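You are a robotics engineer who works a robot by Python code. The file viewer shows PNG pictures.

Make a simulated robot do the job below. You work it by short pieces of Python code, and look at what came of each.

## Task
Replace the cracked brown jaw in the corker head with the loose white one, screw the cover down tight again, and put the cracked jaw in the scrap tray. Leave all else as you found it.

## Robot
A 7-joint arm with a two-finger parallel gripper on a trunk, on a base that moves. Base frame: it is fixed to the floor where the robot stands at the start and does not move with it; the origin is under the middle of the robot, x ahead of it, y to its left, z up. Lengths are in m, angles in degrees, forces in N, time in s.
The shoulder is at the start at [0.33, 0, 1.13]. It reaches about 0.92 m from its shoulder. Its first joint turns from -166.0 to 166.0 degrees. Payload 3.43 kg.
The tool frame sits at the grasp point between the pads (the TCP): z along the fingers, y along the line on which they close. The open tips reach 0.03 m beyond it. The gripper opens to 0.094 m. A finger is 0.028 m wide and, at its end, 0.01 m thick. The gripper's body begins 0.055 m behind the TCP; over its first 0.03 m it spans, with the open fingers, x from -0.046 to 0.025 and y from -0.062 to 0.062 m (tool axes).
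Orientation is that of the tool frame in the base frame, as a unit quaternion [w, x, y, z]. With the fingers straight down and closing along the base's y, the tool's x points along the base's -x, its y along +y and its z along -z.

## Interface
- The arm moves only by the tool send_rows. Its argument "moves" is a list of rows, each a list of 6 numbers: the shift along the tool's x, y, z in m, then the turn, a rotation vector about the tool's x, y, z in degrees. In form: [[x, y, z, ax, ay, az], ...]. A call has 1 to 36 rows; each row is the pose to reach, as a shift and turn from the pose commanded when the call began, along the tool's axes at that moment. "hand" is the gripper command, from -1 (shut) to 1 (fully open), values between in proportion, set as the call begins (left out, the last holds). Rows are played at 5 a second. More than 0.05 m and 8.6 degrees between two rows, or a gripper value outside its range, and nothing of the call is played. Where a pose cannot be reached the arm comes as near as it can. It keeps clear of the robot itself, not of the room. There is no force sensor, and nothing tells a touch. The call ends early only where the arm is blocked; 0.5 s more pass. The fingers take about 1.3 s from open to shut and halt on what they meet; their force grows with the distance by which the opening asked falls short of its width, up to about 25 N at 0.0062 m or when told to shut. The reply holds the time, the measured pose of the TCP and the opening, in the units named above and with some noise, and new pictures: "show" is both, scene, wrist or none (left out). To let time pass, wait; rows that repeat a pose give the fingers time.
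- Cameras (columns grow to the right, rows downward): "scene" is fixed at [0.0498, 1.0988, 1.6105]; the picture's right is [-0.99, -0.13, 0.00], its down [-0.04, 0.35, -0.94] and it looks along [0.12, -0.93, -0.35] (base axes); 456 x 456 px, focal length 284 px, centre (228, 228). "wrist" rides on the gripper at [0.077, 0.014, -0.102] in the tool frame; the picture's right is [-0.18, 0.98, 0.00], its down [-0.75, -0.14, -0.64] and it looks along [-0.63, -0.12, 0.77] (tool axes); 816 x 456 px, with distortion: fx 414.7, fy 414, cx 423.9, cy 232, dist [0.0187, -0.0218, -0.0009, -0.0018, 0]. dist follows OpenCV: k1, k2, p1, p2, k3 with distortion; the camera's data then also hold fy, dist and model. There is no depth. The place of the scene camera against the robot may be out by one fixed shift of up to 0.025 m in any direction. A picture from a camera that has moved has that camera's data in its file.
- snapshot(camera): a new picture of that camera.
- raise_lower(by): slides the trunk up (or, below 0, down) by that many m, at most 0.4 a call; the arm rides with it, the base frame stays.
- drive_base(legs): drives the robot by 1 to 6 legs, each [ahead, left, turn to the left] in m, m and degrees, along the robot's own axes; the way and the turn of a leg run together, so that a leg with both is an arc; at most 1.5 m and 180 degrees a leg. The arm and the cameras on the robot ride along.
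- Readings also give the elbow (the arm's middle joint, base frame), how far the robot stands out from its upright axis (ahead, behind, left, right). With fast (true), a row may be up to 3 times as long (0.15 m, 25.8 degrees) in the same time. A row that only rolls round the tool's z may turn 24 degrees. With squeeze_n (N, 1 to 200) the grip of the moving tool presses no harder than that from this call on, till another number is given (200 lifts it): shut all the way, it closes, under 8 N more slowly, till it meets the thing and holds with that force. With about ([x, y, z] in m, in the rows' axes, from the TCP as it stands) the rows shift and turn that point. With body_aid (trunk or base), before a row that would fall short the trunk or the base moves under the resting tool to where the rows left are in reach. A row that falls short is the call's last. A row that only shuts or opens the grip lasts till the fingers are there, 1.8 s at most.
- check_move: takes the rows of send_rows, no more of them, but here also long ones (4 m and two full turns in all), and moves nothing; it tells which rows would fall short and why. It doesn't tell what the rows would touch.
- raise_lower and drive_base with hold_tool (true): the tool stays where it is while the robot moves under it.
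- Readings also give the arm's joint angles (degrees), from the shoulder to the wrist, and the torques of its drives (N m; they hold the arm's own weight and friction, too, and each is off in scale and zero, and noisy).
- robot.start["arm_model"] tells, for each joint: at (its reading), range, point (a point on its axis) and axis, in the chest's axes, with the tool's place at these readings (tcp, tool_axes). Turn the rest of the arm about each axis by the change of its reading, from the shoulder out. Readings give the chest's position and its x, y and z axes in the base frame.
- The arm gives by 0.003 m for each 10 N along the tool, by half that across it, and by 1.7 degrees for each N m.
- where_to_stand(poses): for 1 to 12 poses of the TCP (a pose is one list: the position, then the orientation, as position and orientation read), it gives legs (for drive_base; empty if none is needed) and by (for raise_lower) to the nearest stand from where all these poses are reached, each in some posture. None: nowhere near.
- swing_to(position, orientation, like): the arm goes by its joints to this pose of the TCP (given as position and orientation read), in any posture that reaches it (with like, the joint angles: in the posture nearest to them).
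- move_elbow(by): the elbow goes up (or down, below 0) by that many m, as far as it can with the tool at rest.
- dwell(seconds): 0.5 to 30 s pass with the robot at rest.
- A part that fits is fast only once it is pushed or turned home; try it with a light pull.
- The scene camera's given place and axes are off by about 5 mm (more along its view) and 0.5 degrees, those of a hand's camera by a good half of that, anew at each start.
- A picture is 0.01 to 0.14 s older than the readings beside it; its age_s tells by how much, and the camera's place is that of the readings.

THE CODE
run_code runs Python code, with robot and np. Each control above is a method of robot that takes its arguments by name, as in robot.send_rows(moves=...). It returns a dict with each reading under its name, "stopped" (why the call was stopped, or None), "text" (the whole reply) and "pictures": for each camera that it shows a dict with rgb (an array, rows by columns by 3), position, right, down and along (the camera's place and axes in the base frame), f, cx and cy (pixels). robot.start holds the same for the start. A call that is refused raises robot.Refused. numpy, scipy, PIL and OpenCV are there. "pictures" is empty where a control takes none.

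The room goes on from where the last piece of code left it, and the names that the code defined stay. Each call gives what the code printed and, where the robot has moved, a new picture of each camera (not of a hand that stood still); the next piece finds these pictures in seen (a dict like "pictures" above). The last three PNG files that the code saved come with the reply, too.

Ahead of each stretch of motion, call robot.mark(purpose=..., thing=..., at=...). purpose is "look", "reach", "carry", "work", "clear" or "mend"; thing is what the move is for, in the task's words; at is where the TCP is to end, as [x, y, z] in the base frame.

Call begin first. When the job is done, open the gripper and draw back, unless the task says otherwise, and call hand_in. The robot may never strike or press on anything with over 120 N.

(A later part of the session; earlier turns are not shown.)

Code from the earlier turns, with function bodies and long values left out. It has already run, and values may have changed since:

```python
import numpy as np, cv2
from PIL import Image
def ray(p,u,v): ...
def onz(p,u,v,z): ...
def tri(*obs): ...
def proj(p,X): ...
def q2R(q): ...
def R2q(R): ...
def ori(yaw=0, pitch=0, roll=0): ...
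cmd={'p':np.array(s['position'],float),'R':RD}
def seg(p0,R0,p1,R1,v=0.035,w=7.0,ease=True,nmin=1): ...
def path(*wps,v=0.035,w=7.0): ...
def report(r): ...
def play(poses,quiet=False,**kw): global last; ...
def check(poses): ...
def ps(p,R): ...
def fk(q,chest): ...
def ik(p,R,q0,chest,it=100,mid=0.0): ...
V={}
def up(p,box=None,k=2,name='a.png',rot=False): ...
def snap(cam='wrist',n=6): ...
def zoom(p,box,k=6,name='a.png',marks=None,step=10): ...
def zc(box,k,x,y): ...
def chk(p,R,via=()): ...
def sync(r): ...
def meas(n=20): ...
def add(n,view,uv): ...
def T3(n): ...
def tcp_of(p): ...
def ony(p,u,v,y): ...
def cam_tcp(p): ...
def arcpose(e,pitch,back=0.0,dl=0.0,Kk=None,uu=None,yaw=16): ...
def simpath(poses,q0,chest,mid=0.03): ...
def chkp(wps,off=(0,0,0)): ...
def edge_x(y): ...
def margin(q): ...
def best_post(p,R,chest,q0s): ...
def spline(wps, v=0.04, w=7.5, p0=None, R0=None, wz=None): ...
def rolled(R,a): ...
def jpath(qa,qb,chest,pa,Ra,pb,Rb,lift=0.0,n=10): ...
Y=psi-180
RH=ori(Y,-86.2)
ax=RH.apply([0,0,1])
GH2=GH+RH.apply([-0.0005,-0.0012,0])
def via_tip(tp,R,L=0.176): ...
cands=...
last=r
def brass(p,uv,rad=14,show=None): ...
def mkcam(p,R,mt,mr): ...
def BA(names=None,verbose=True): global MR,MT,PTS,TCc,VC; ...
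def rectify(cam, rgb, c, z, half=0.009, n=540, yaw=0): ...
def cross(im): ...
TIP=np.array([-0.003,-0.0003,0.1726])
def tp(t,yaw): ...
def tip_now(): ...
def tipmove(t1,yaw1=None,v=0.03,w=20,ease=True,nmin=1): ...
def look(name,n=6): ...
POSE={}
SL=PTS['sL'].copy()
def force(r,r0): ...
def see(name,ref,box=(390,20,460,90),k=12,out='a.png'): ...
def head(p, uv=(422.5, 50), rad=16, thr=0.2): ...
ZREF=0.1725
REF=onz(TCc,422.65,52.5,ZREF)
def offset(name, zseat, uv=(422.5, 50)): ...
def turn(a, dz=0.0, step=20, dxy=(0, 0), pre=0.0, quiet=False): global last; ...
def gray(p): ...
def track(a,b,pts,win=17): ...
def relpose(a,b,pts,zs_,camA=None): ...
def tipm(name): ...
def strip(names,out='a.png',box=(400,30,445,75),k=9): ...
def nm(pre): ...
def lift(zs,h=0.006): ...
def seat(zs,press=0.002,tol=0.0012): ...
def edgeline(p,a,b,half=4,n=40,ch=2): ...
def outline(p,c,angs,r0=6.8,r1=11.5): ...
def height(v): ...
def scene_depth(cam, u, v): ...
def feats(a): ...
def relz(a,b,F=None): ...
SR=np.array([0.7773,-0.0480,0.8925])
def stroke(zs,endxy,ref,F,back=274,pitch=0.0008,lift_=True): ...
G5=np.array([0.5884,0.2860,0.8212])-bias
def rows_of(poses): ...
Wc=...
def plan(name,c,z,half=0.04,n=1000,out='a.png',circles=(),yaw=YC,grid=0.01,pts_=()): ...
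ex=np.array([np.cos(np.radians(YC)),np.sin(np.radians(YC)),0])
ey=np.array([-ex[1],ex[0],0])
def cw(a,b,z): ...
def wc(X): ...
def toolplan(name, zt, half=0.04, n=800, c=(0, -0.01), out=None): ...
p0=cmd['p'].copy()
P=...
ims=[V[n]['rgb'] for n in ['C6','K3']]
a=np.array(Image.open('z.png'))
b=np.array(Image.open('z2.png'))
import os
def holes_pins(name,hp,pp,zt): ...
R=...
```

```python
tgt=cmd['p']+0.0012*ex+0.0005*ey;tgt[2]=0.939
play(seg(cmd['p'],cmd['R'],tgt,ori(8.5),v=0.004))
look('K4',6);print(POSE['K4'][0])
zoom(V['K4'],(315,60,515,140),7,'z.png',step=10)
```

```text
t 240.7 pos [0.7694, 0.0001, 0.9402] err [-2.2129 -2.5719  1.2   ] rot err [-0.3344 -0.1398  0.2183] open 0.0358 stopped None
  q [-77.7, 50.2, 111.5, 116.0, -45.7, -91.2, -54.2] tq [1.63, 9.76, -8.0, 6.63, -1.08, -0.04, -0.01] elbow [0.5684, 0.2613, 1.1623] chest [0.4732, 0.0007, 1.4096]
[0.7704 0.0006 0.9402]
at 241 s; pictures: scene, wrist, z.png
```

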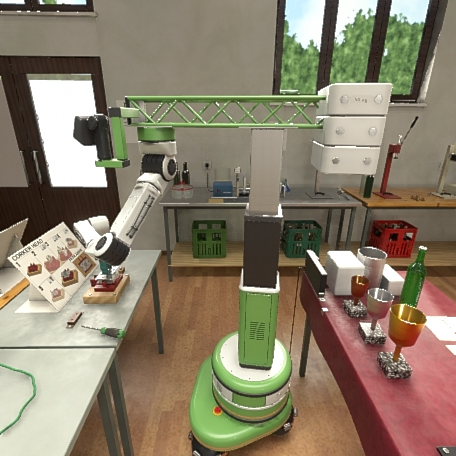

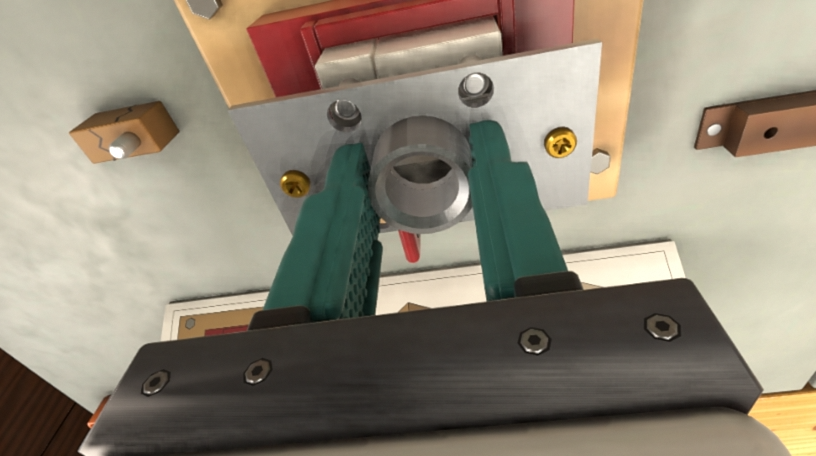

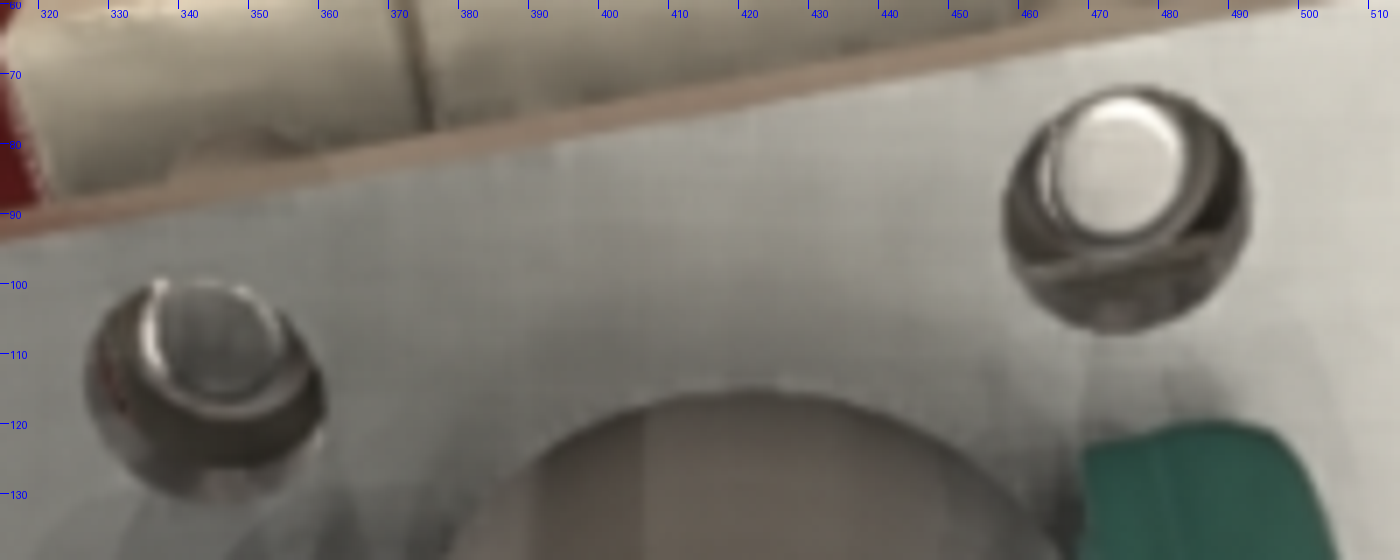

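```python
holes_pins('K4',[(343.8,115.3),(475.5,89.7)],[(345.5,107.3),(474.5,83.3)],0.0343)
```

```text
K4 hole [-21.9 -23.6 906. ] pin [-22.6 -23.5 901. ] d [-0.7  0.1 -5. ]
K4 hole [-22.7  21.5 905.7] pin [-23.   21.6 901. ] d [-0.3  0.1 -4.7]
at 241 s; pictures: none, as the robot has not moved
```

```python
tgt=cmd['p']-0.0003*ex;tgt[2]=0.9295
r0=last
play(seg(cmd['p'],cmd['R'],tgt,ori(8.5),v=0.003))
look('K5',6);print(POSE['K5'][0],force(last,r0))
ims=[V[n]['rgb'][20:250,200:640] for n in ['C5','K5']]
Image.fromarray(np.vstack(ims)).resize((1320,1380),Image.BICUBIC).save('m.png')
```

```text
t 242.0 pos [0.7706, 0.0003, 0.9288] err [-0.7162 -2.3275 -0.7   ] rot err [-0.3429 -0.0255  0.2183] open 0.0358 stopped None
  q [-77.9, 49.7, 112.5, 114.7, -44.9, -90.1, -53.7] tq [1.69, 8.97, -7.77, 6.47, -0.98, 0.03, -0.05] elbow [0.5649, 0.259, 1.1591] chest [0.4732, 0.0007, 1.4096]
[0.7702 0.0003 0.9293] (1.1219524690122589, array([ 0.06, -0.79,  0.23, -0.16,  0.1 ,  0.07, -0.04]))
at 242 s; pictures: scene, wrist, m.png
```

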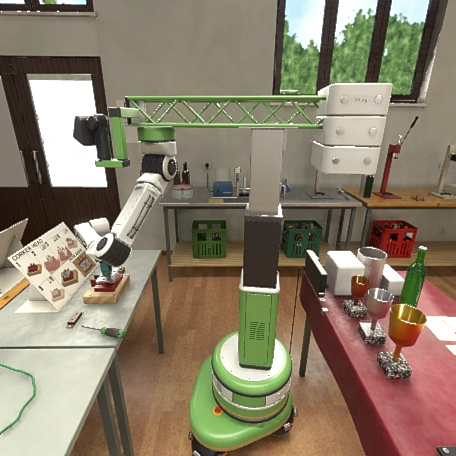

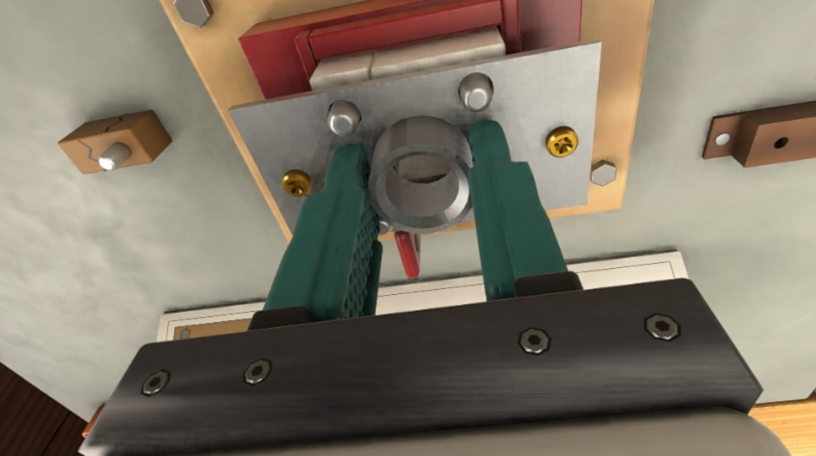

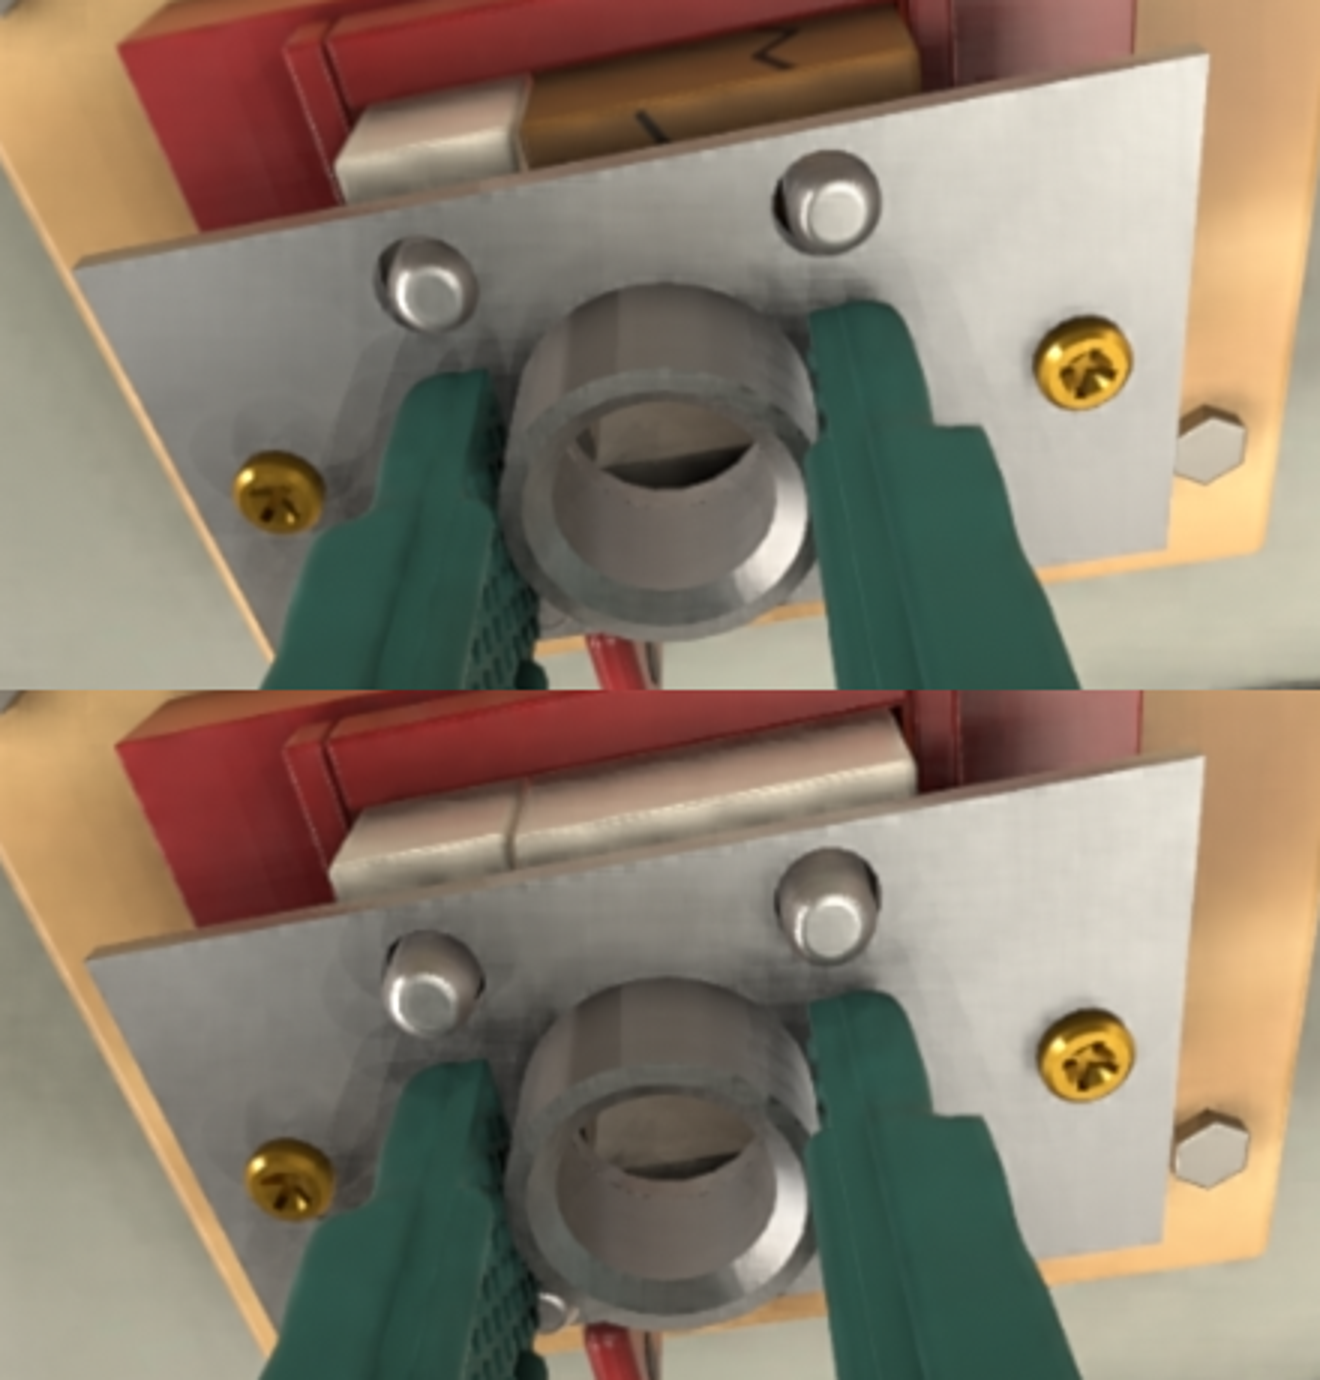

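```python
tgt=cmd['p']+0.0005*ey;tgt[2]=0.9243
r0=last
play(seg(cmd['p'],cmd['R'],tgt,ori(8.5),v=0.002))
look('K6',6);print(POSE['K6'][0],force(last,r0))
ims=[V[n]['rgb'][20:250,200:640] for n in ['C4','K6']]
Image.fromarray(np.vstack(ims)).resize((1320,1380),Image.BICUBIC).save('m.png')
```

```text
t 243.0 pos [0.7697, 0.0015, 0.9259] err [-1.5423 -1.622   1.6   ] rot err [-0.2201 -0.1313  0.2183] open 0.0358 stopped None
  q [-78.0, 49.6, 112.8, 114.2, -44.7, -89.5, -53.4] tq [1.35, 9.35, -6.97, 5.44, -0.74, -0.01, -0.07] elbow [0.562, 0.2622, 1.1606] chest [0.4731, 0.0007, 1.4097]
[0.7702 0.0014 0.9258] (3.891113714627961, array([-0.34,  0.38,  0.8 , -1.03,  0.24, -0.04, -0.02]))
at 243 s; pictures: scene, wrist, m.png
```

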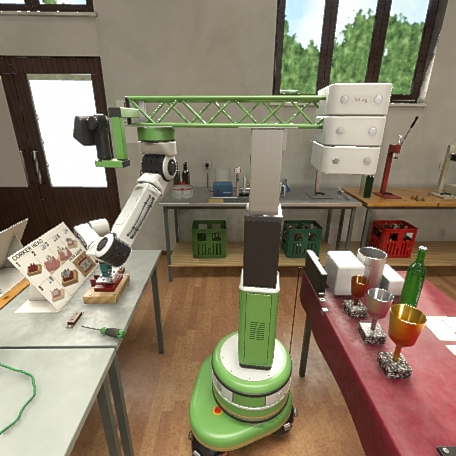

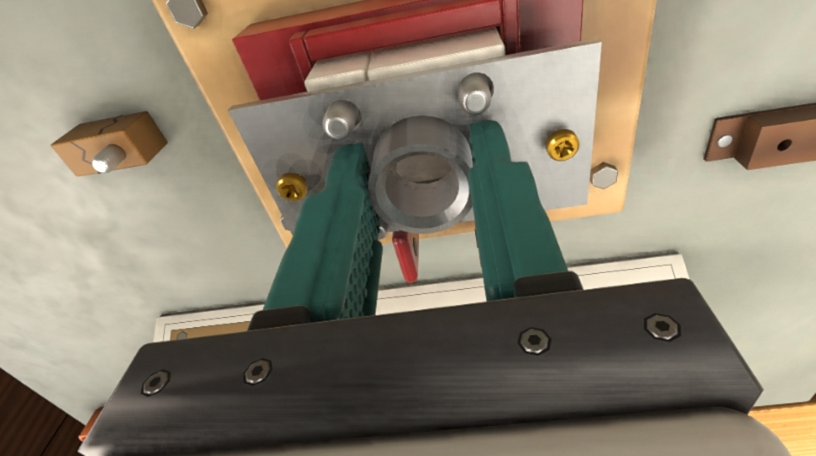

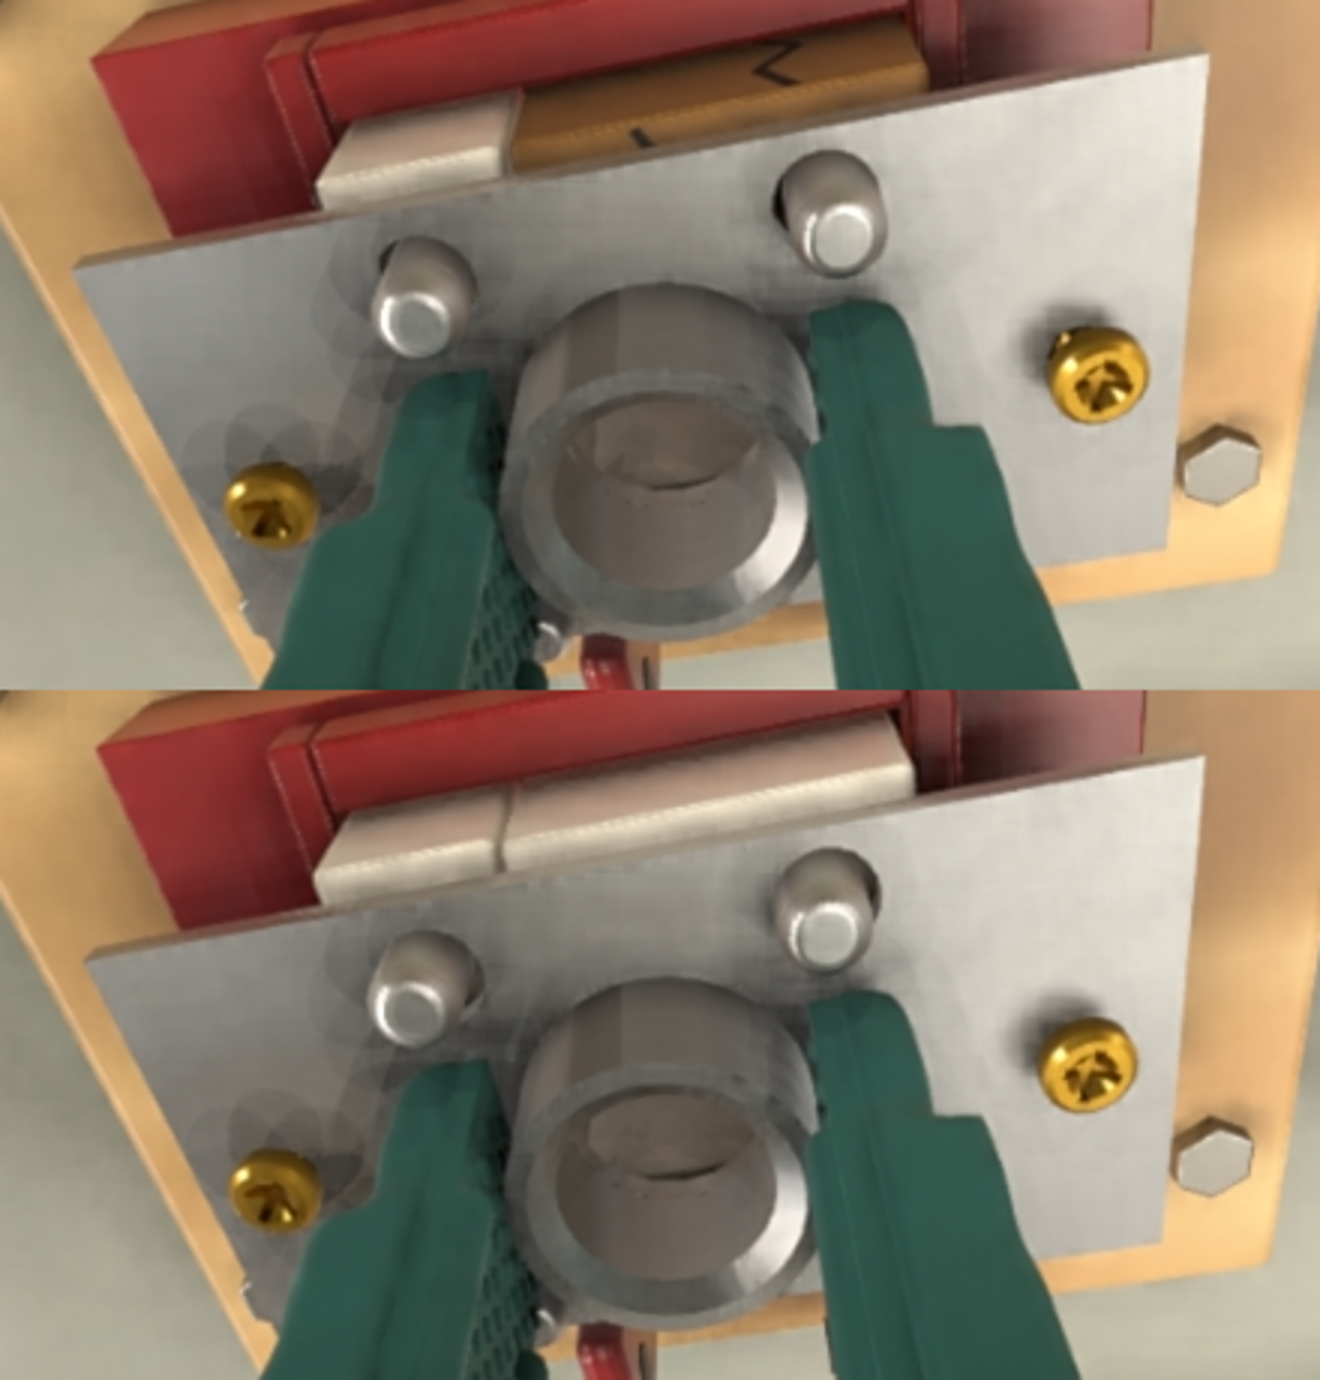

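```python
robot.mark(purpose='clear',thing='cover',at=[0.7535,0.0,0.976])
play([(cmd['p'],cmd['R'])],hand=0.05)
look('K7',6)
p0=cmd['p'].copy();R=ori(8.5)
play(spline([(p0+[0,0,0.028],R,0.015),((0.756,0.001,0.977),R)],v=0.025))
look('K8',6);print(POSE['K8'][0])
ims=[V[n]['rgb'][0:250,200:640] for n in ['C3','K7','C1','K8']]
Image.fromarray(np.vstack([np.hstack(ims[:2]),np.hstack(ims[2:])])).resize((1760,1000),Image.BICUBIC).save('m.png')
print(Y,ax,G5,GH2,RH.as_quat())
try: print([(np.round(w[0],3),w[1].as_euler('zyx',degrees=True).round(1)) for w in Wc])
except Exception as e: print(e)
print([(np.round(w[0],3),np.round(w[1].apply([0,0,1]),2),np.round(w[1].apply([0,1,0]),2)) for w in cands['c']])
```

```text
t 243.8 pos [0.7699, 0.0017, 0.9254] err [-1.3423 -1.422   1.1   ] rot err [-0.3429 -0.0255  0.2183] open 0.0496 stopped None
  q [-78.0, 49.6, 112.8, 114.1, -44.7, -89.5, -53.4] tq [1.23, 9.18, -6.73, 5.84, -0.83, -0.04, -0.04] elbow [0.562, 0.2622, 1.1606] chest [0.4731, 0.0007, 1.4096]
t 245.4 pos [0.7549, -0.0001, 0.9766] err [-1.1 -1.1 -0.4] rot err [-0.2286 -0.017   0.2183] open 0.0496 stopped None
  q [-78.2, 52.4, 110.0, 122.4, -48.5, -95.4, -57.6] tq [0.96, 9.66, -6.59, 5.43, -0.9, -0.12, -0.08] elbow [0.5671, 0.2733, 1.1747] chest [0.4735, -0.0002, 1.4094]
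[0.7549 0.     0.9762]
-190.9 [ 0.9798 -0.1887 -0.0663] [0.589  0.2884 0.8231] [0.589  0.2874 0.8204] [ 0.7269 -0.0693  0.6802  0.0649]
[(array([0.55 , 0.296, 0.829]), array([ 71. ,  78.5, 109.4])), (array([0.52 , 0.302, 0.858]), array([ 54.1,  76.5, 126.6])), (array([0.57 , 0.31 , 0.915]), array([  9.8,  65.7, 171.1])), (array([0.66, 0.29, 0.99]), array([  -2.6,   40. , -178.3])), (array([0.73, 0.22, 1.02]), array([ -25.5,   10.9, -174.9])), (array([0.745, 0.12 , 1.015]), array([-100.,    0., -180.])), (array([0.755, 0.   , 0.975]), array([ 171.6,    0. , -180. ]))]
[(array([0.639, 0.302, 0.976]), array([ 0.91,  0.16, -0.37]), array([ 0.17, -0.98,  0.  ])), (array([0.713, 0.287, 1.044]), array([ 0.66,  0.24, -0.71]), array([ 0.34, -0.94,  0.  ])), (array([0.763, 0.209, 1.1  ]), array([ 0.32,  0.12, -0.94]), array([ 0.34, -0.94, -0.  ])), (array([0.761, 0.048, 1.111]), array([ 0.,  0., -1.]), array([ 0.26, -0.97,  0.  ]))]
at 245 s; pictures: scene, wrist, m.png
```

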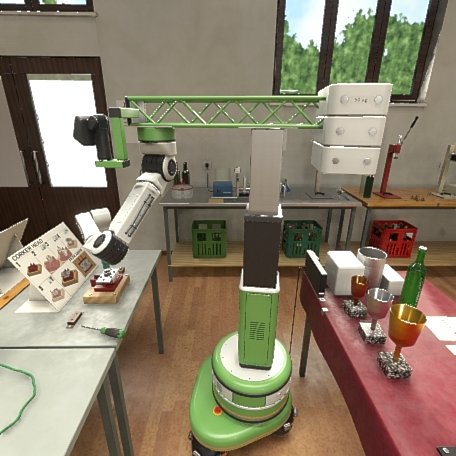

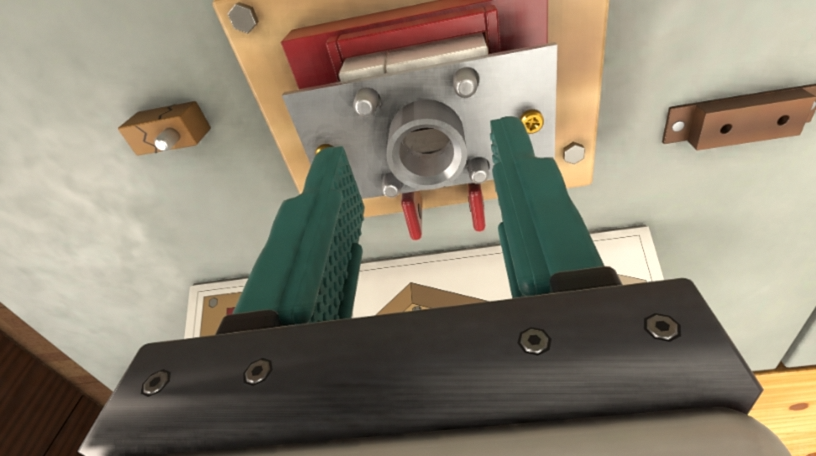

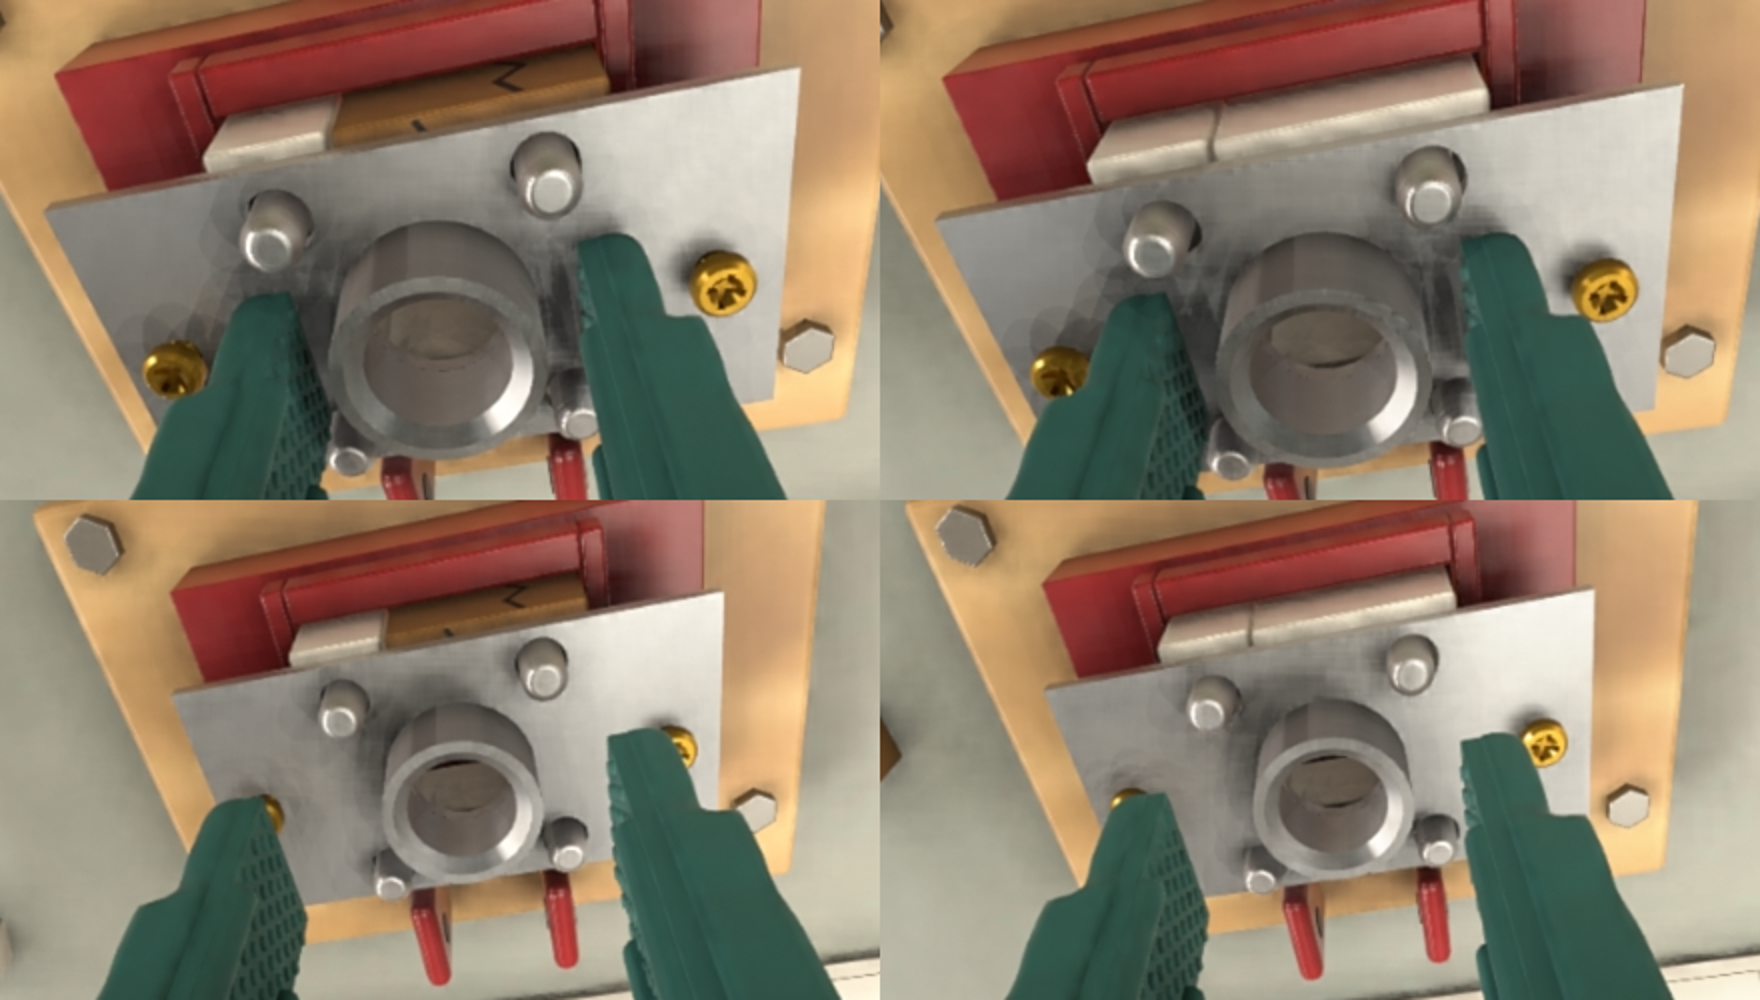

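```python
Wr=[Wc[5],Wc[4],Wc[3],Wc[2],(G5-0.066*ax+[0,0,0.028],ori(Y,-82)),(G5-0.058*ax+[0,0,0.004],RH,0.02)]
P=spline(Wr,v=0.04,w=8.0);print(len(P))
check(P)
print(chkp([(w[0],w[1]) for w in Wr]))
out=simpath(P,last['joint angles'],np.array(last['chest position']))
for o in out[::5]+[out[-1]]: print(np.round(o[0]),np.round(o[1],4),np.round(o[2],3),np.round(o[3],3))
for n in ['L8','L9','L10','L11']: print(n,POSE[n][0].round(4),POSE[n][1].apply([0,0,1]).round(3))
ims=[V[n]['rgb'] for n in ['L8','L9','L10','L11']]
Image.fromarray(np.vstack([np.hstack(ims[:2]),np.hstack(ims[2:])])).save('m.png')
```

```text
34
every row is in reach
every row is in reach
[-77.  57. 111. 122. -51. -92. -57.] 0.0 [0.577 0.285 1.193] [0.756 0.005 1.184]
[-75.  75. 117. 123. -62. -77. -22.] 0.0 [0.595 0.333 1.295] [0.752 0.056 1.205]
[-81.  82. 119. 123. -67. -71.  24.] 0.0 [0.561 0.355 1.339] [0.746 0.109 1.219]
[-88.  85. 119. 124. -63. -69.  67.] 0.0 [0.522 0.366 1.358] [0.728 0.145 1.222]
[-95.  89. 122. 123. -59. -59. 111.] 0.0 [0.473 0.372 1.387] [0.697 0.193 1.221]
[-116.   94.  136.  122.  -25.  -16.  127.] 0.0 [0.336 0.346 1.411] [0.539 0.281 1.154]
[-152.   60.  130.   81.   22.   54.  128.] 0.0 [0.216 0.171 1.201] [0.339 0.333 0.929]
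[-148.   44.  117.   55.   29.   79.  132.] 0.0 [0.284 0.156 1.129] [0.331 0.338 0.845]
L8 [0.7655 0.0492 1.0675] [ 0.003 -0.001 -1.   ]
L9 [0.7644 0.051  1.0693] [ 0.003 -0.001 -1.   ]
L10 [0.7663 0.0501 1.0659] [-0.002 -0.001 -1.   ]
L11 [0.7641 0.0466 1.0665] [ 0.001 -0.004 -1.   ]
at 245 s; pictures: scene, wrist, m.png
```

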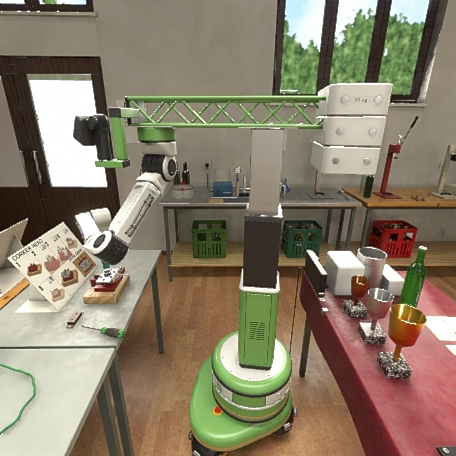

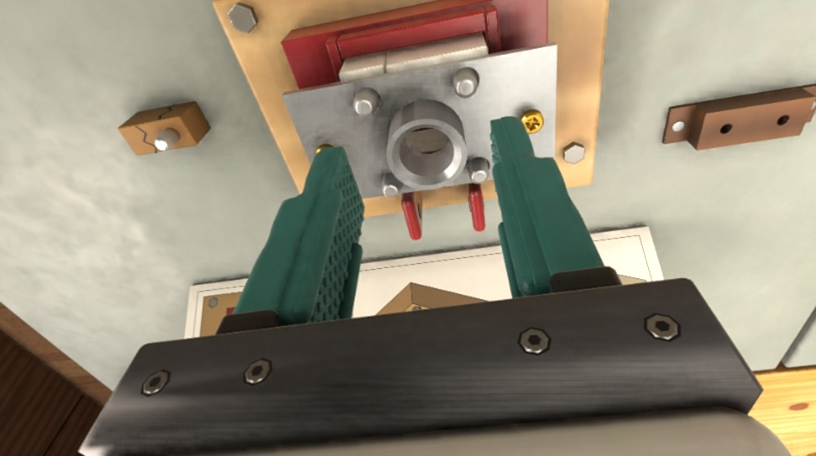

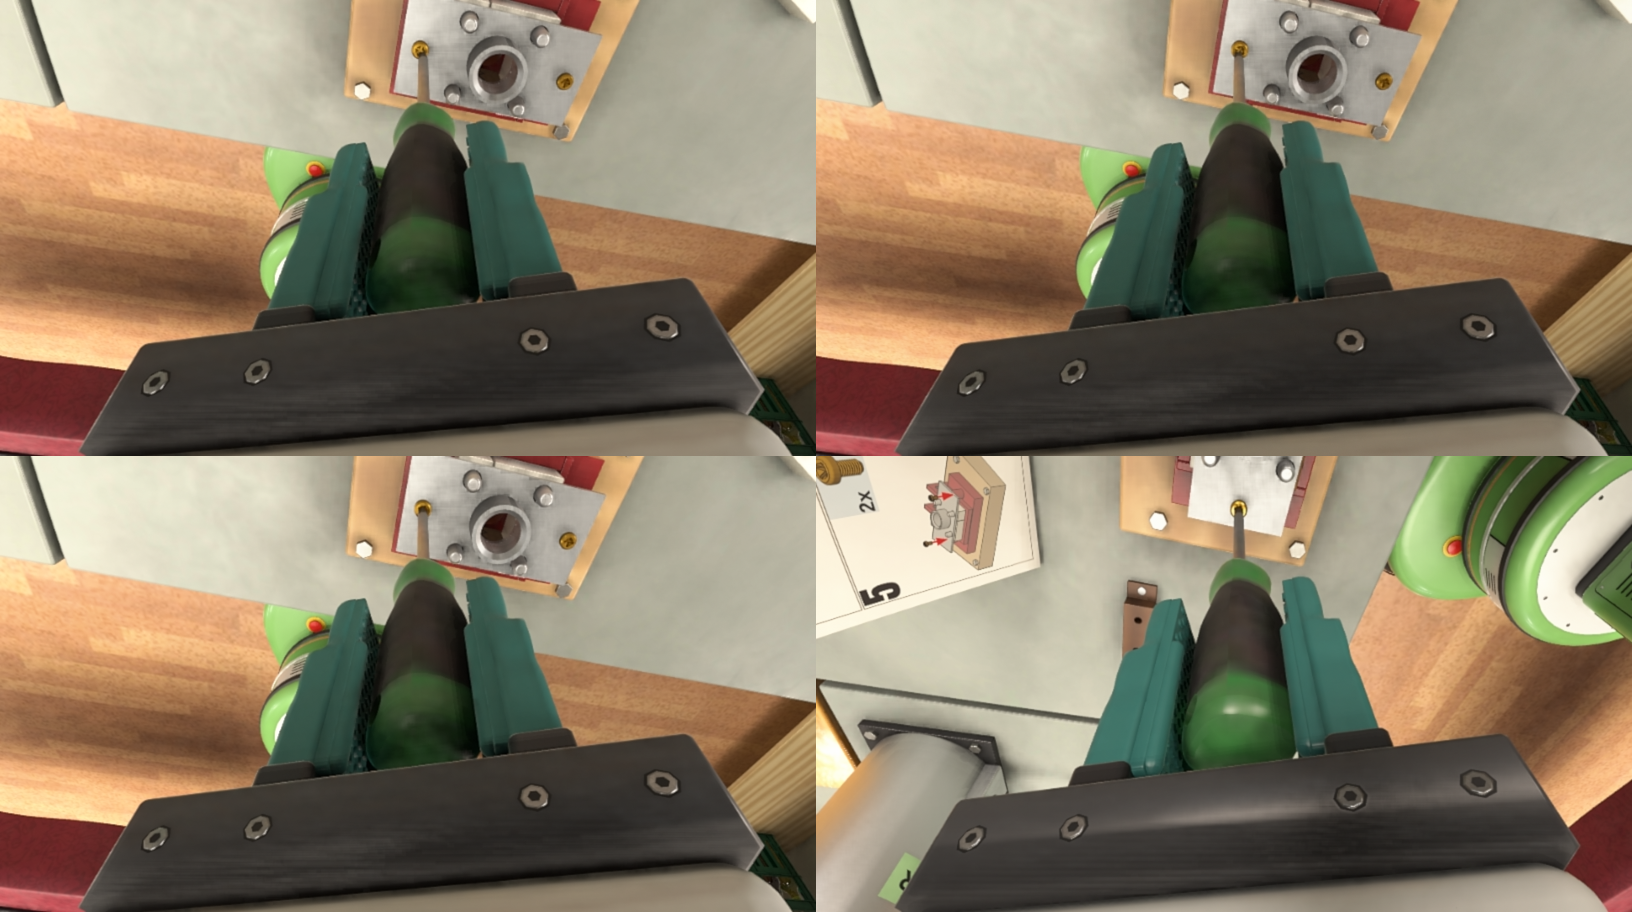

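```python
for n in V:
    if n in POSE and abs(POSE[n][1].apply([0,0,1])[2])<0.8: print(n,POSE[n][0].round(4),POSE[n][1].apply([0,0,1]).round(3))
lv=[n for n in V if n in POSE and abs(POSE[n][1].apply([0,0,1])[2])<0.8]
ims=[V[n]['rgb'][:,160:680] for n in lv]
while len(ims)%3: ims.append(ims[0]*0)
Image.fromarray(np.vstack([np.hstack(ims[i:i+3]) for i in range(0,len(ims),3)])).save('m.png')
```

```text
h4 [0.5883 0.2849 0.8535] [ 0.981 -0.184 -0.067]
h5 [0.5882 0.2865 0.8216] [ 0.981 -0.183 -0.067]
at 245 s; pictures: m.png
```

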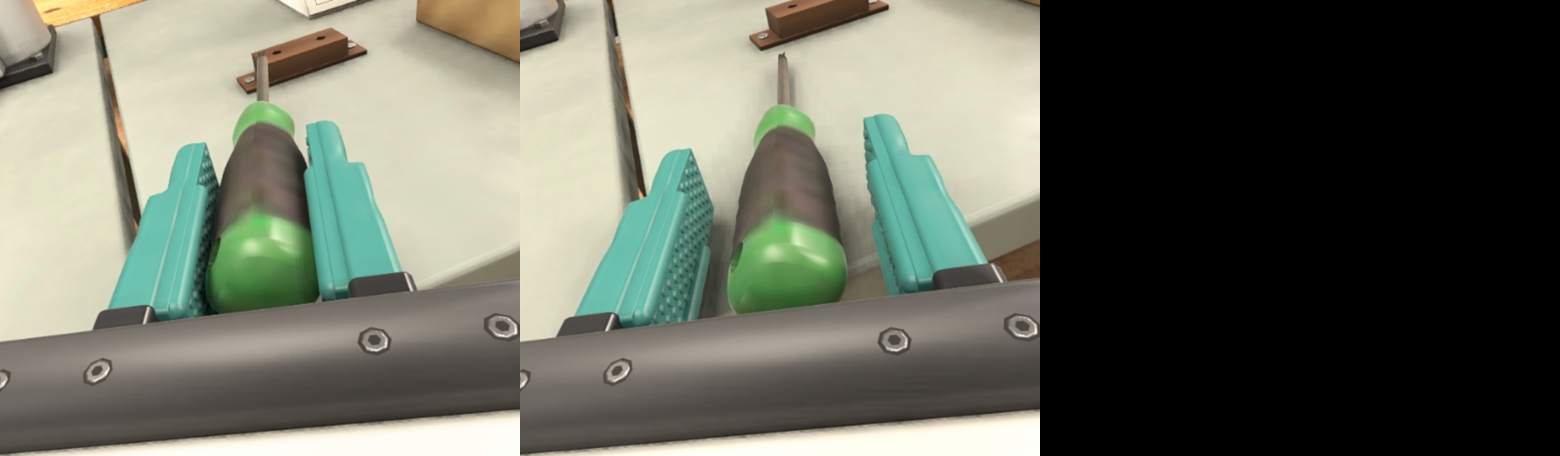

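```python
robot.mark(purpose='reach',thing='screwdriver',at=[0.5884,0.286,0.821])
Wr=[Wc[5],Wc[4],Wc[3],Wc[2],(G5-0.066*ax+[0,0,0.028],ori(Y,-82)),(G5-0.045*ax+[0,0,0.003],RH,0.02)]
P=spline(Wr,v=0.04,w=8.0);print(len(P))
r=check(P)
if 'every row' in r['text']:
    play(P,hand=0.25)
    look('h6',6);print(POSE['h6'][0],POSE['h6'][1].apply([0,0,1]))
```

```text
35
every row is in reach
t 252.8 pos [0.5426, 0.2951, 0.8277] err [-2.3408 -1.8347 -1.4019] rot err [-0.4391  0.0683 -0.0466] open 0.0586 stopped None
  q [-137.3, 49.3, 130.9, 50.5, 6.6, 76.8, 143.3] tq [1.05, 15.02, -4.42, 1.64, -0.73, 0.74, -0.04] elbow [0.2948, 0.2001, 1.1504] chest [0.4733, -0.0002, 1.4092]
[0.5423 0.296  0.8281] [ 0.9798 -0.1889 -0.0652]
at 253 s; pictures: scene, wrist
```

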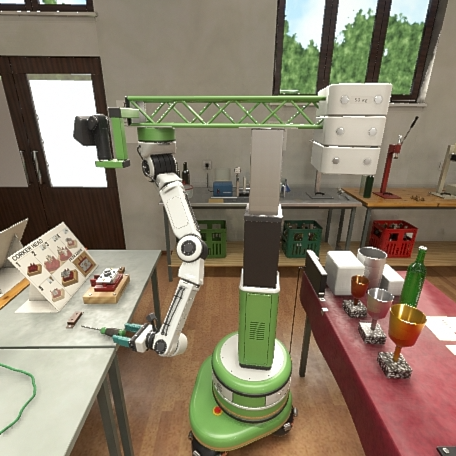

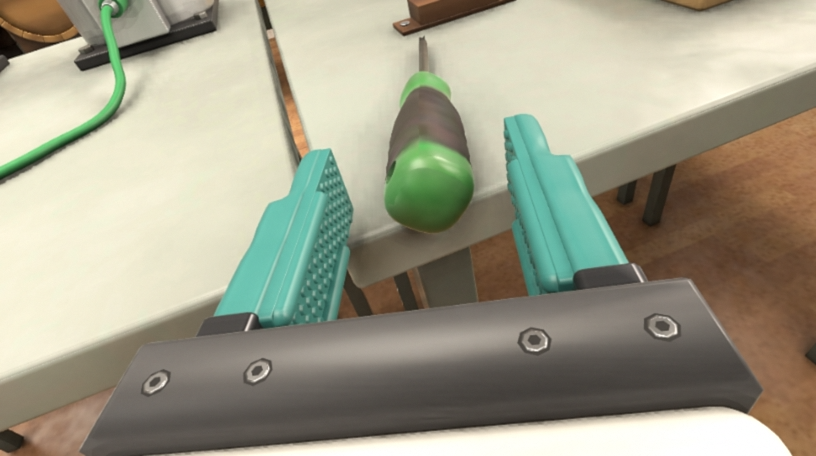

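```python
play(seg(cmd['p'],cmd['R'],G5+[0.0008,0,-0.0005],RH,v=0.015))
look('h7',6);print(POSE['h7'][0],POSE['h7'][1].apply([0,0,1]))
ims=[V[n]['rgb'][:340,260:620] for n in ['h5','h7']]
Image.fromarray(np.hstack(ims)).resize((1440,680),Image.BICUBIC).save('m.png')
```

```text
t 254.0 pos [0.5875, 0.2854, 0.8199] err [-2.3318 -3.0442 -2.7196] rot err [-0.3713 -0.1009  0.0308] open 0.0586 stopped None
  q [-135.1, 47.2, 129.9, 53.4, 6.8, 71.2, 143.3] tq [0.96, 13.35, -4.76, 2.57, -0.64, 0.8, -0.02] elbow [0.311, 0.1987, 1.1396] chest [0.4733, -0.0002, 1.4092]
[0.588  0.2865 0.82  ] [ 0.9799 -0.1889 -0.0644]
at 254 s; pictures: scene, wrist, m.png
```

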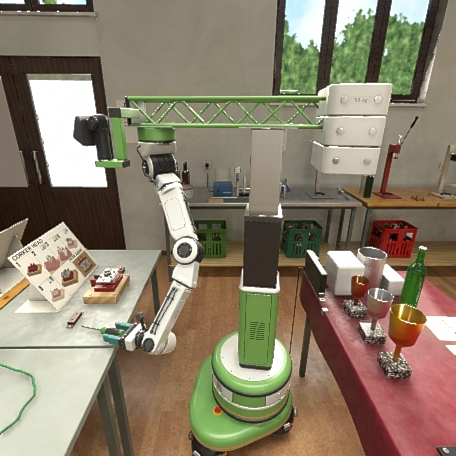

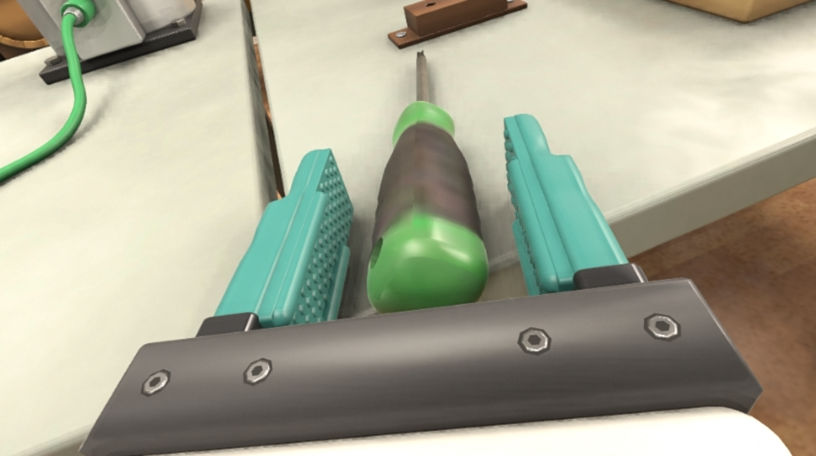

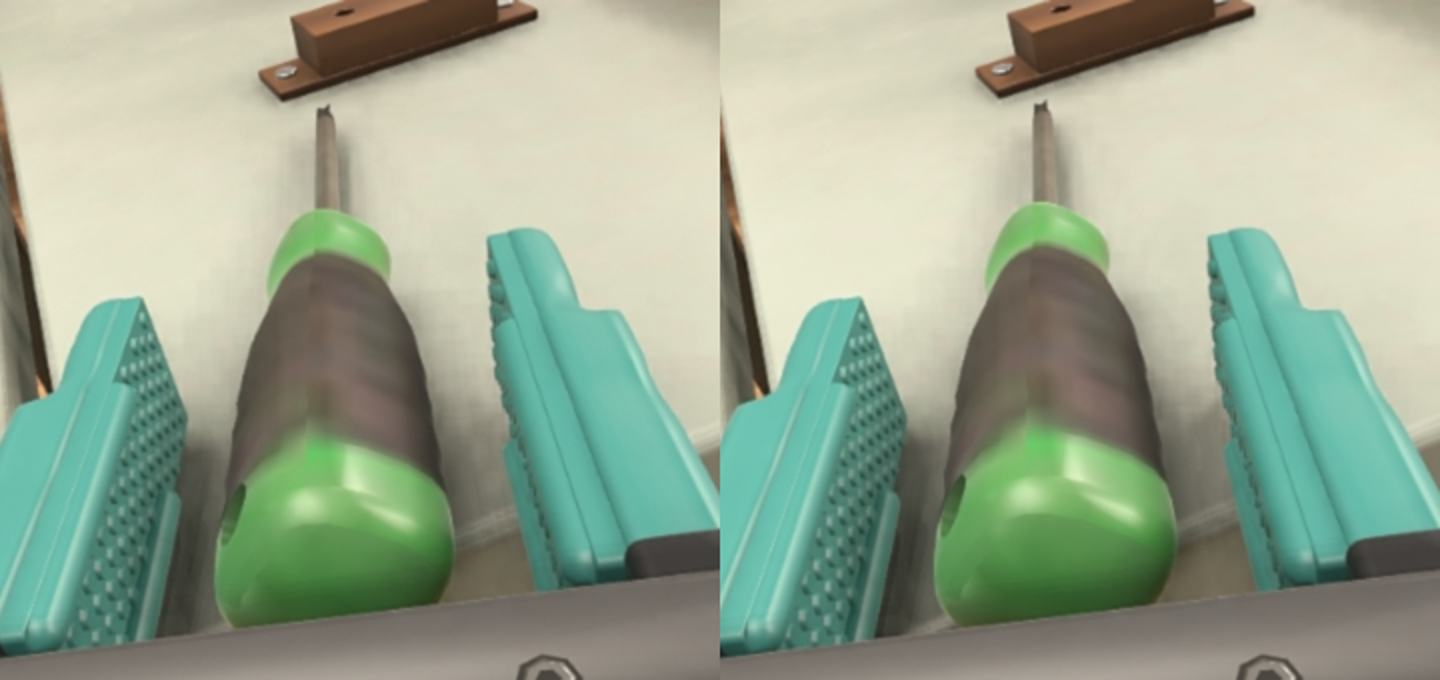

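```python
play([(cmd['p'],cmd['R'])],hand=-1)
look('h8',6);print(POSE['h8'][0],POSE['h8'][1].apply([0,0,1]))
ims=[V[n]['rgb'][:340,260:620] for n in ['h4','h8']]
Image.fromarray(np.hstack(ims)).resize((1440,680),Image.BICUBIC).save('m.png')
Wu=[(cmd['p']+[0.0,0.002,0.035],RH,0.02),(cmd['p']+[0.005,0.006,0.09],ori(-185,-82))]+list(cands['c'])
P=spline(Wu,v=0.035,w=7.5);print(len(P));check(P)
print([np.round(w[0]+w[1].apply(TIP),3) for w in Wu])
```

```text
t 255.1 pos [0.5876, 0.2856, 0.8201] err [-2.2318 -2.8442 -2.5196] rot err [-0.3713 -0.1009  0.0308] open 0.0335 stopped None
  q [-135.1, 47.2, 129.8, 53.3, 6.8, 71.3, 143.3] tq [1.63, 12.89, -4.64, 1.79, -0.47, 0.49, -0.05] elbow [0.3141, 0.2047, 1.1407] chest [0.4732, -0.0003, 1.4092]
[0.5882 0.2867 0.8202] [ 0.9799 -0.189  -0.0637]
20
every row is in reach
[array([0.759, 0.258, 0.843]), array([0.765, 0.28 , 0.886]), array([0.796, 0.33 , 0.908]), array([0.826, 0.329, 0.92 ]), array([0.816, 0.229, 0.937]), array([0.758, 0.048, 0.938])]
at 255 s; pictures: scene, wrist, m.png
```

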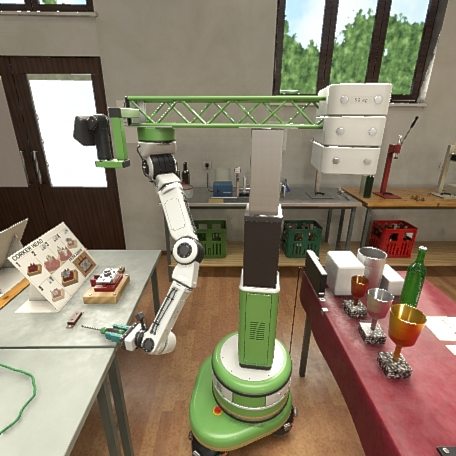

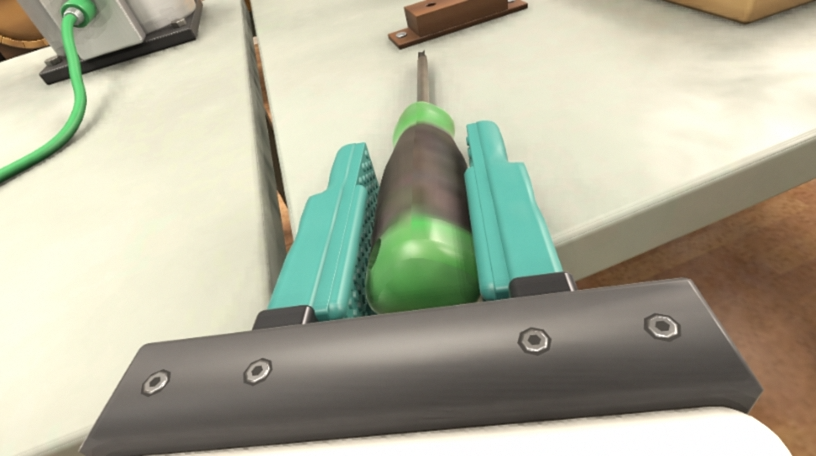

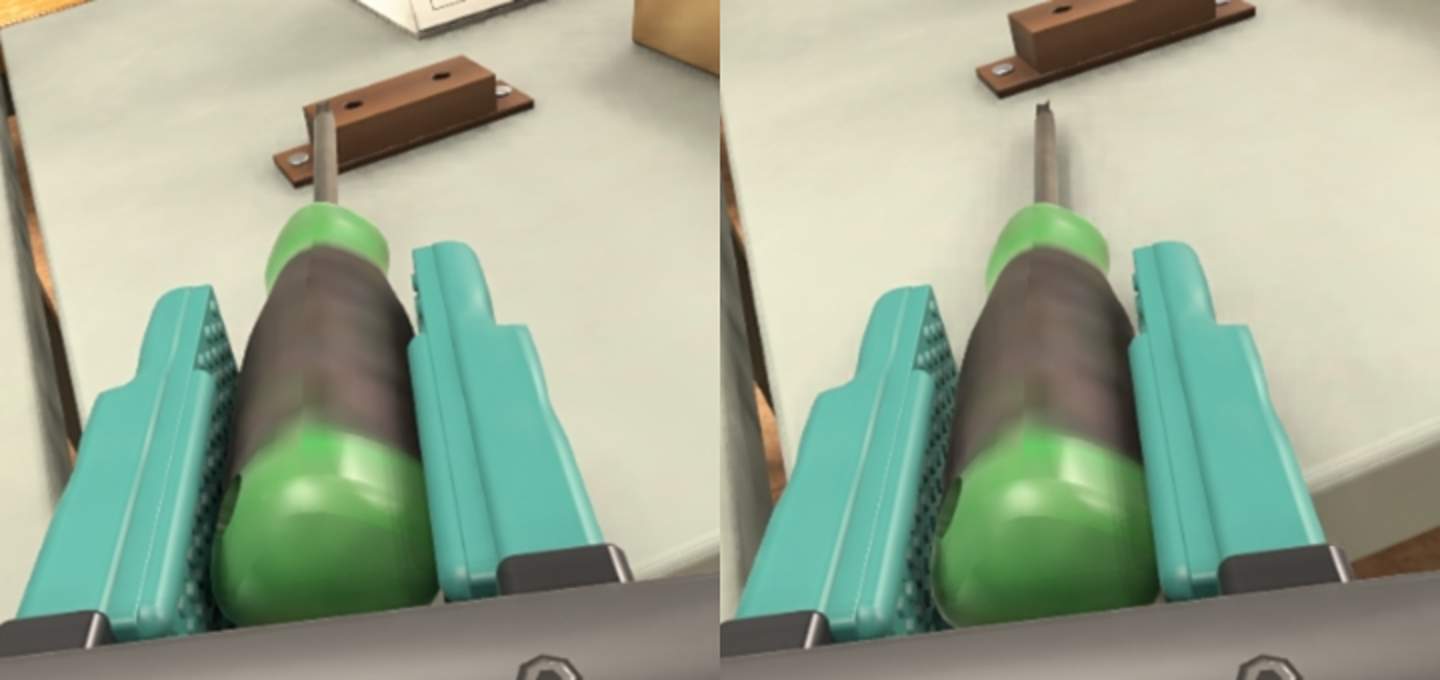

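```python
ims=[]
for n in ['K6','K7','K8','C3']:
    row=[]
    for b in (0.0496,-0.0485):
        c=cw(0,b,0.8985)
        row.append(plan(n,c,0.8985,0.008,400,None,yaw=0,grid=0.002))
    ims.append(np.vstack(row))
Image.fromarray(np.hstack(ims)).save('m.png')
print(REF,ZREF,TIP,SL,SR)
```

```text
[-0.0031 -0.0005  0.1725] 0.1725 [-0.003  -0.0003  0.1726] [0.7633 0.0494 0.893 ] [ 0.7773 -0.048   0.8925]
at 255 s; pictures: m.png
```

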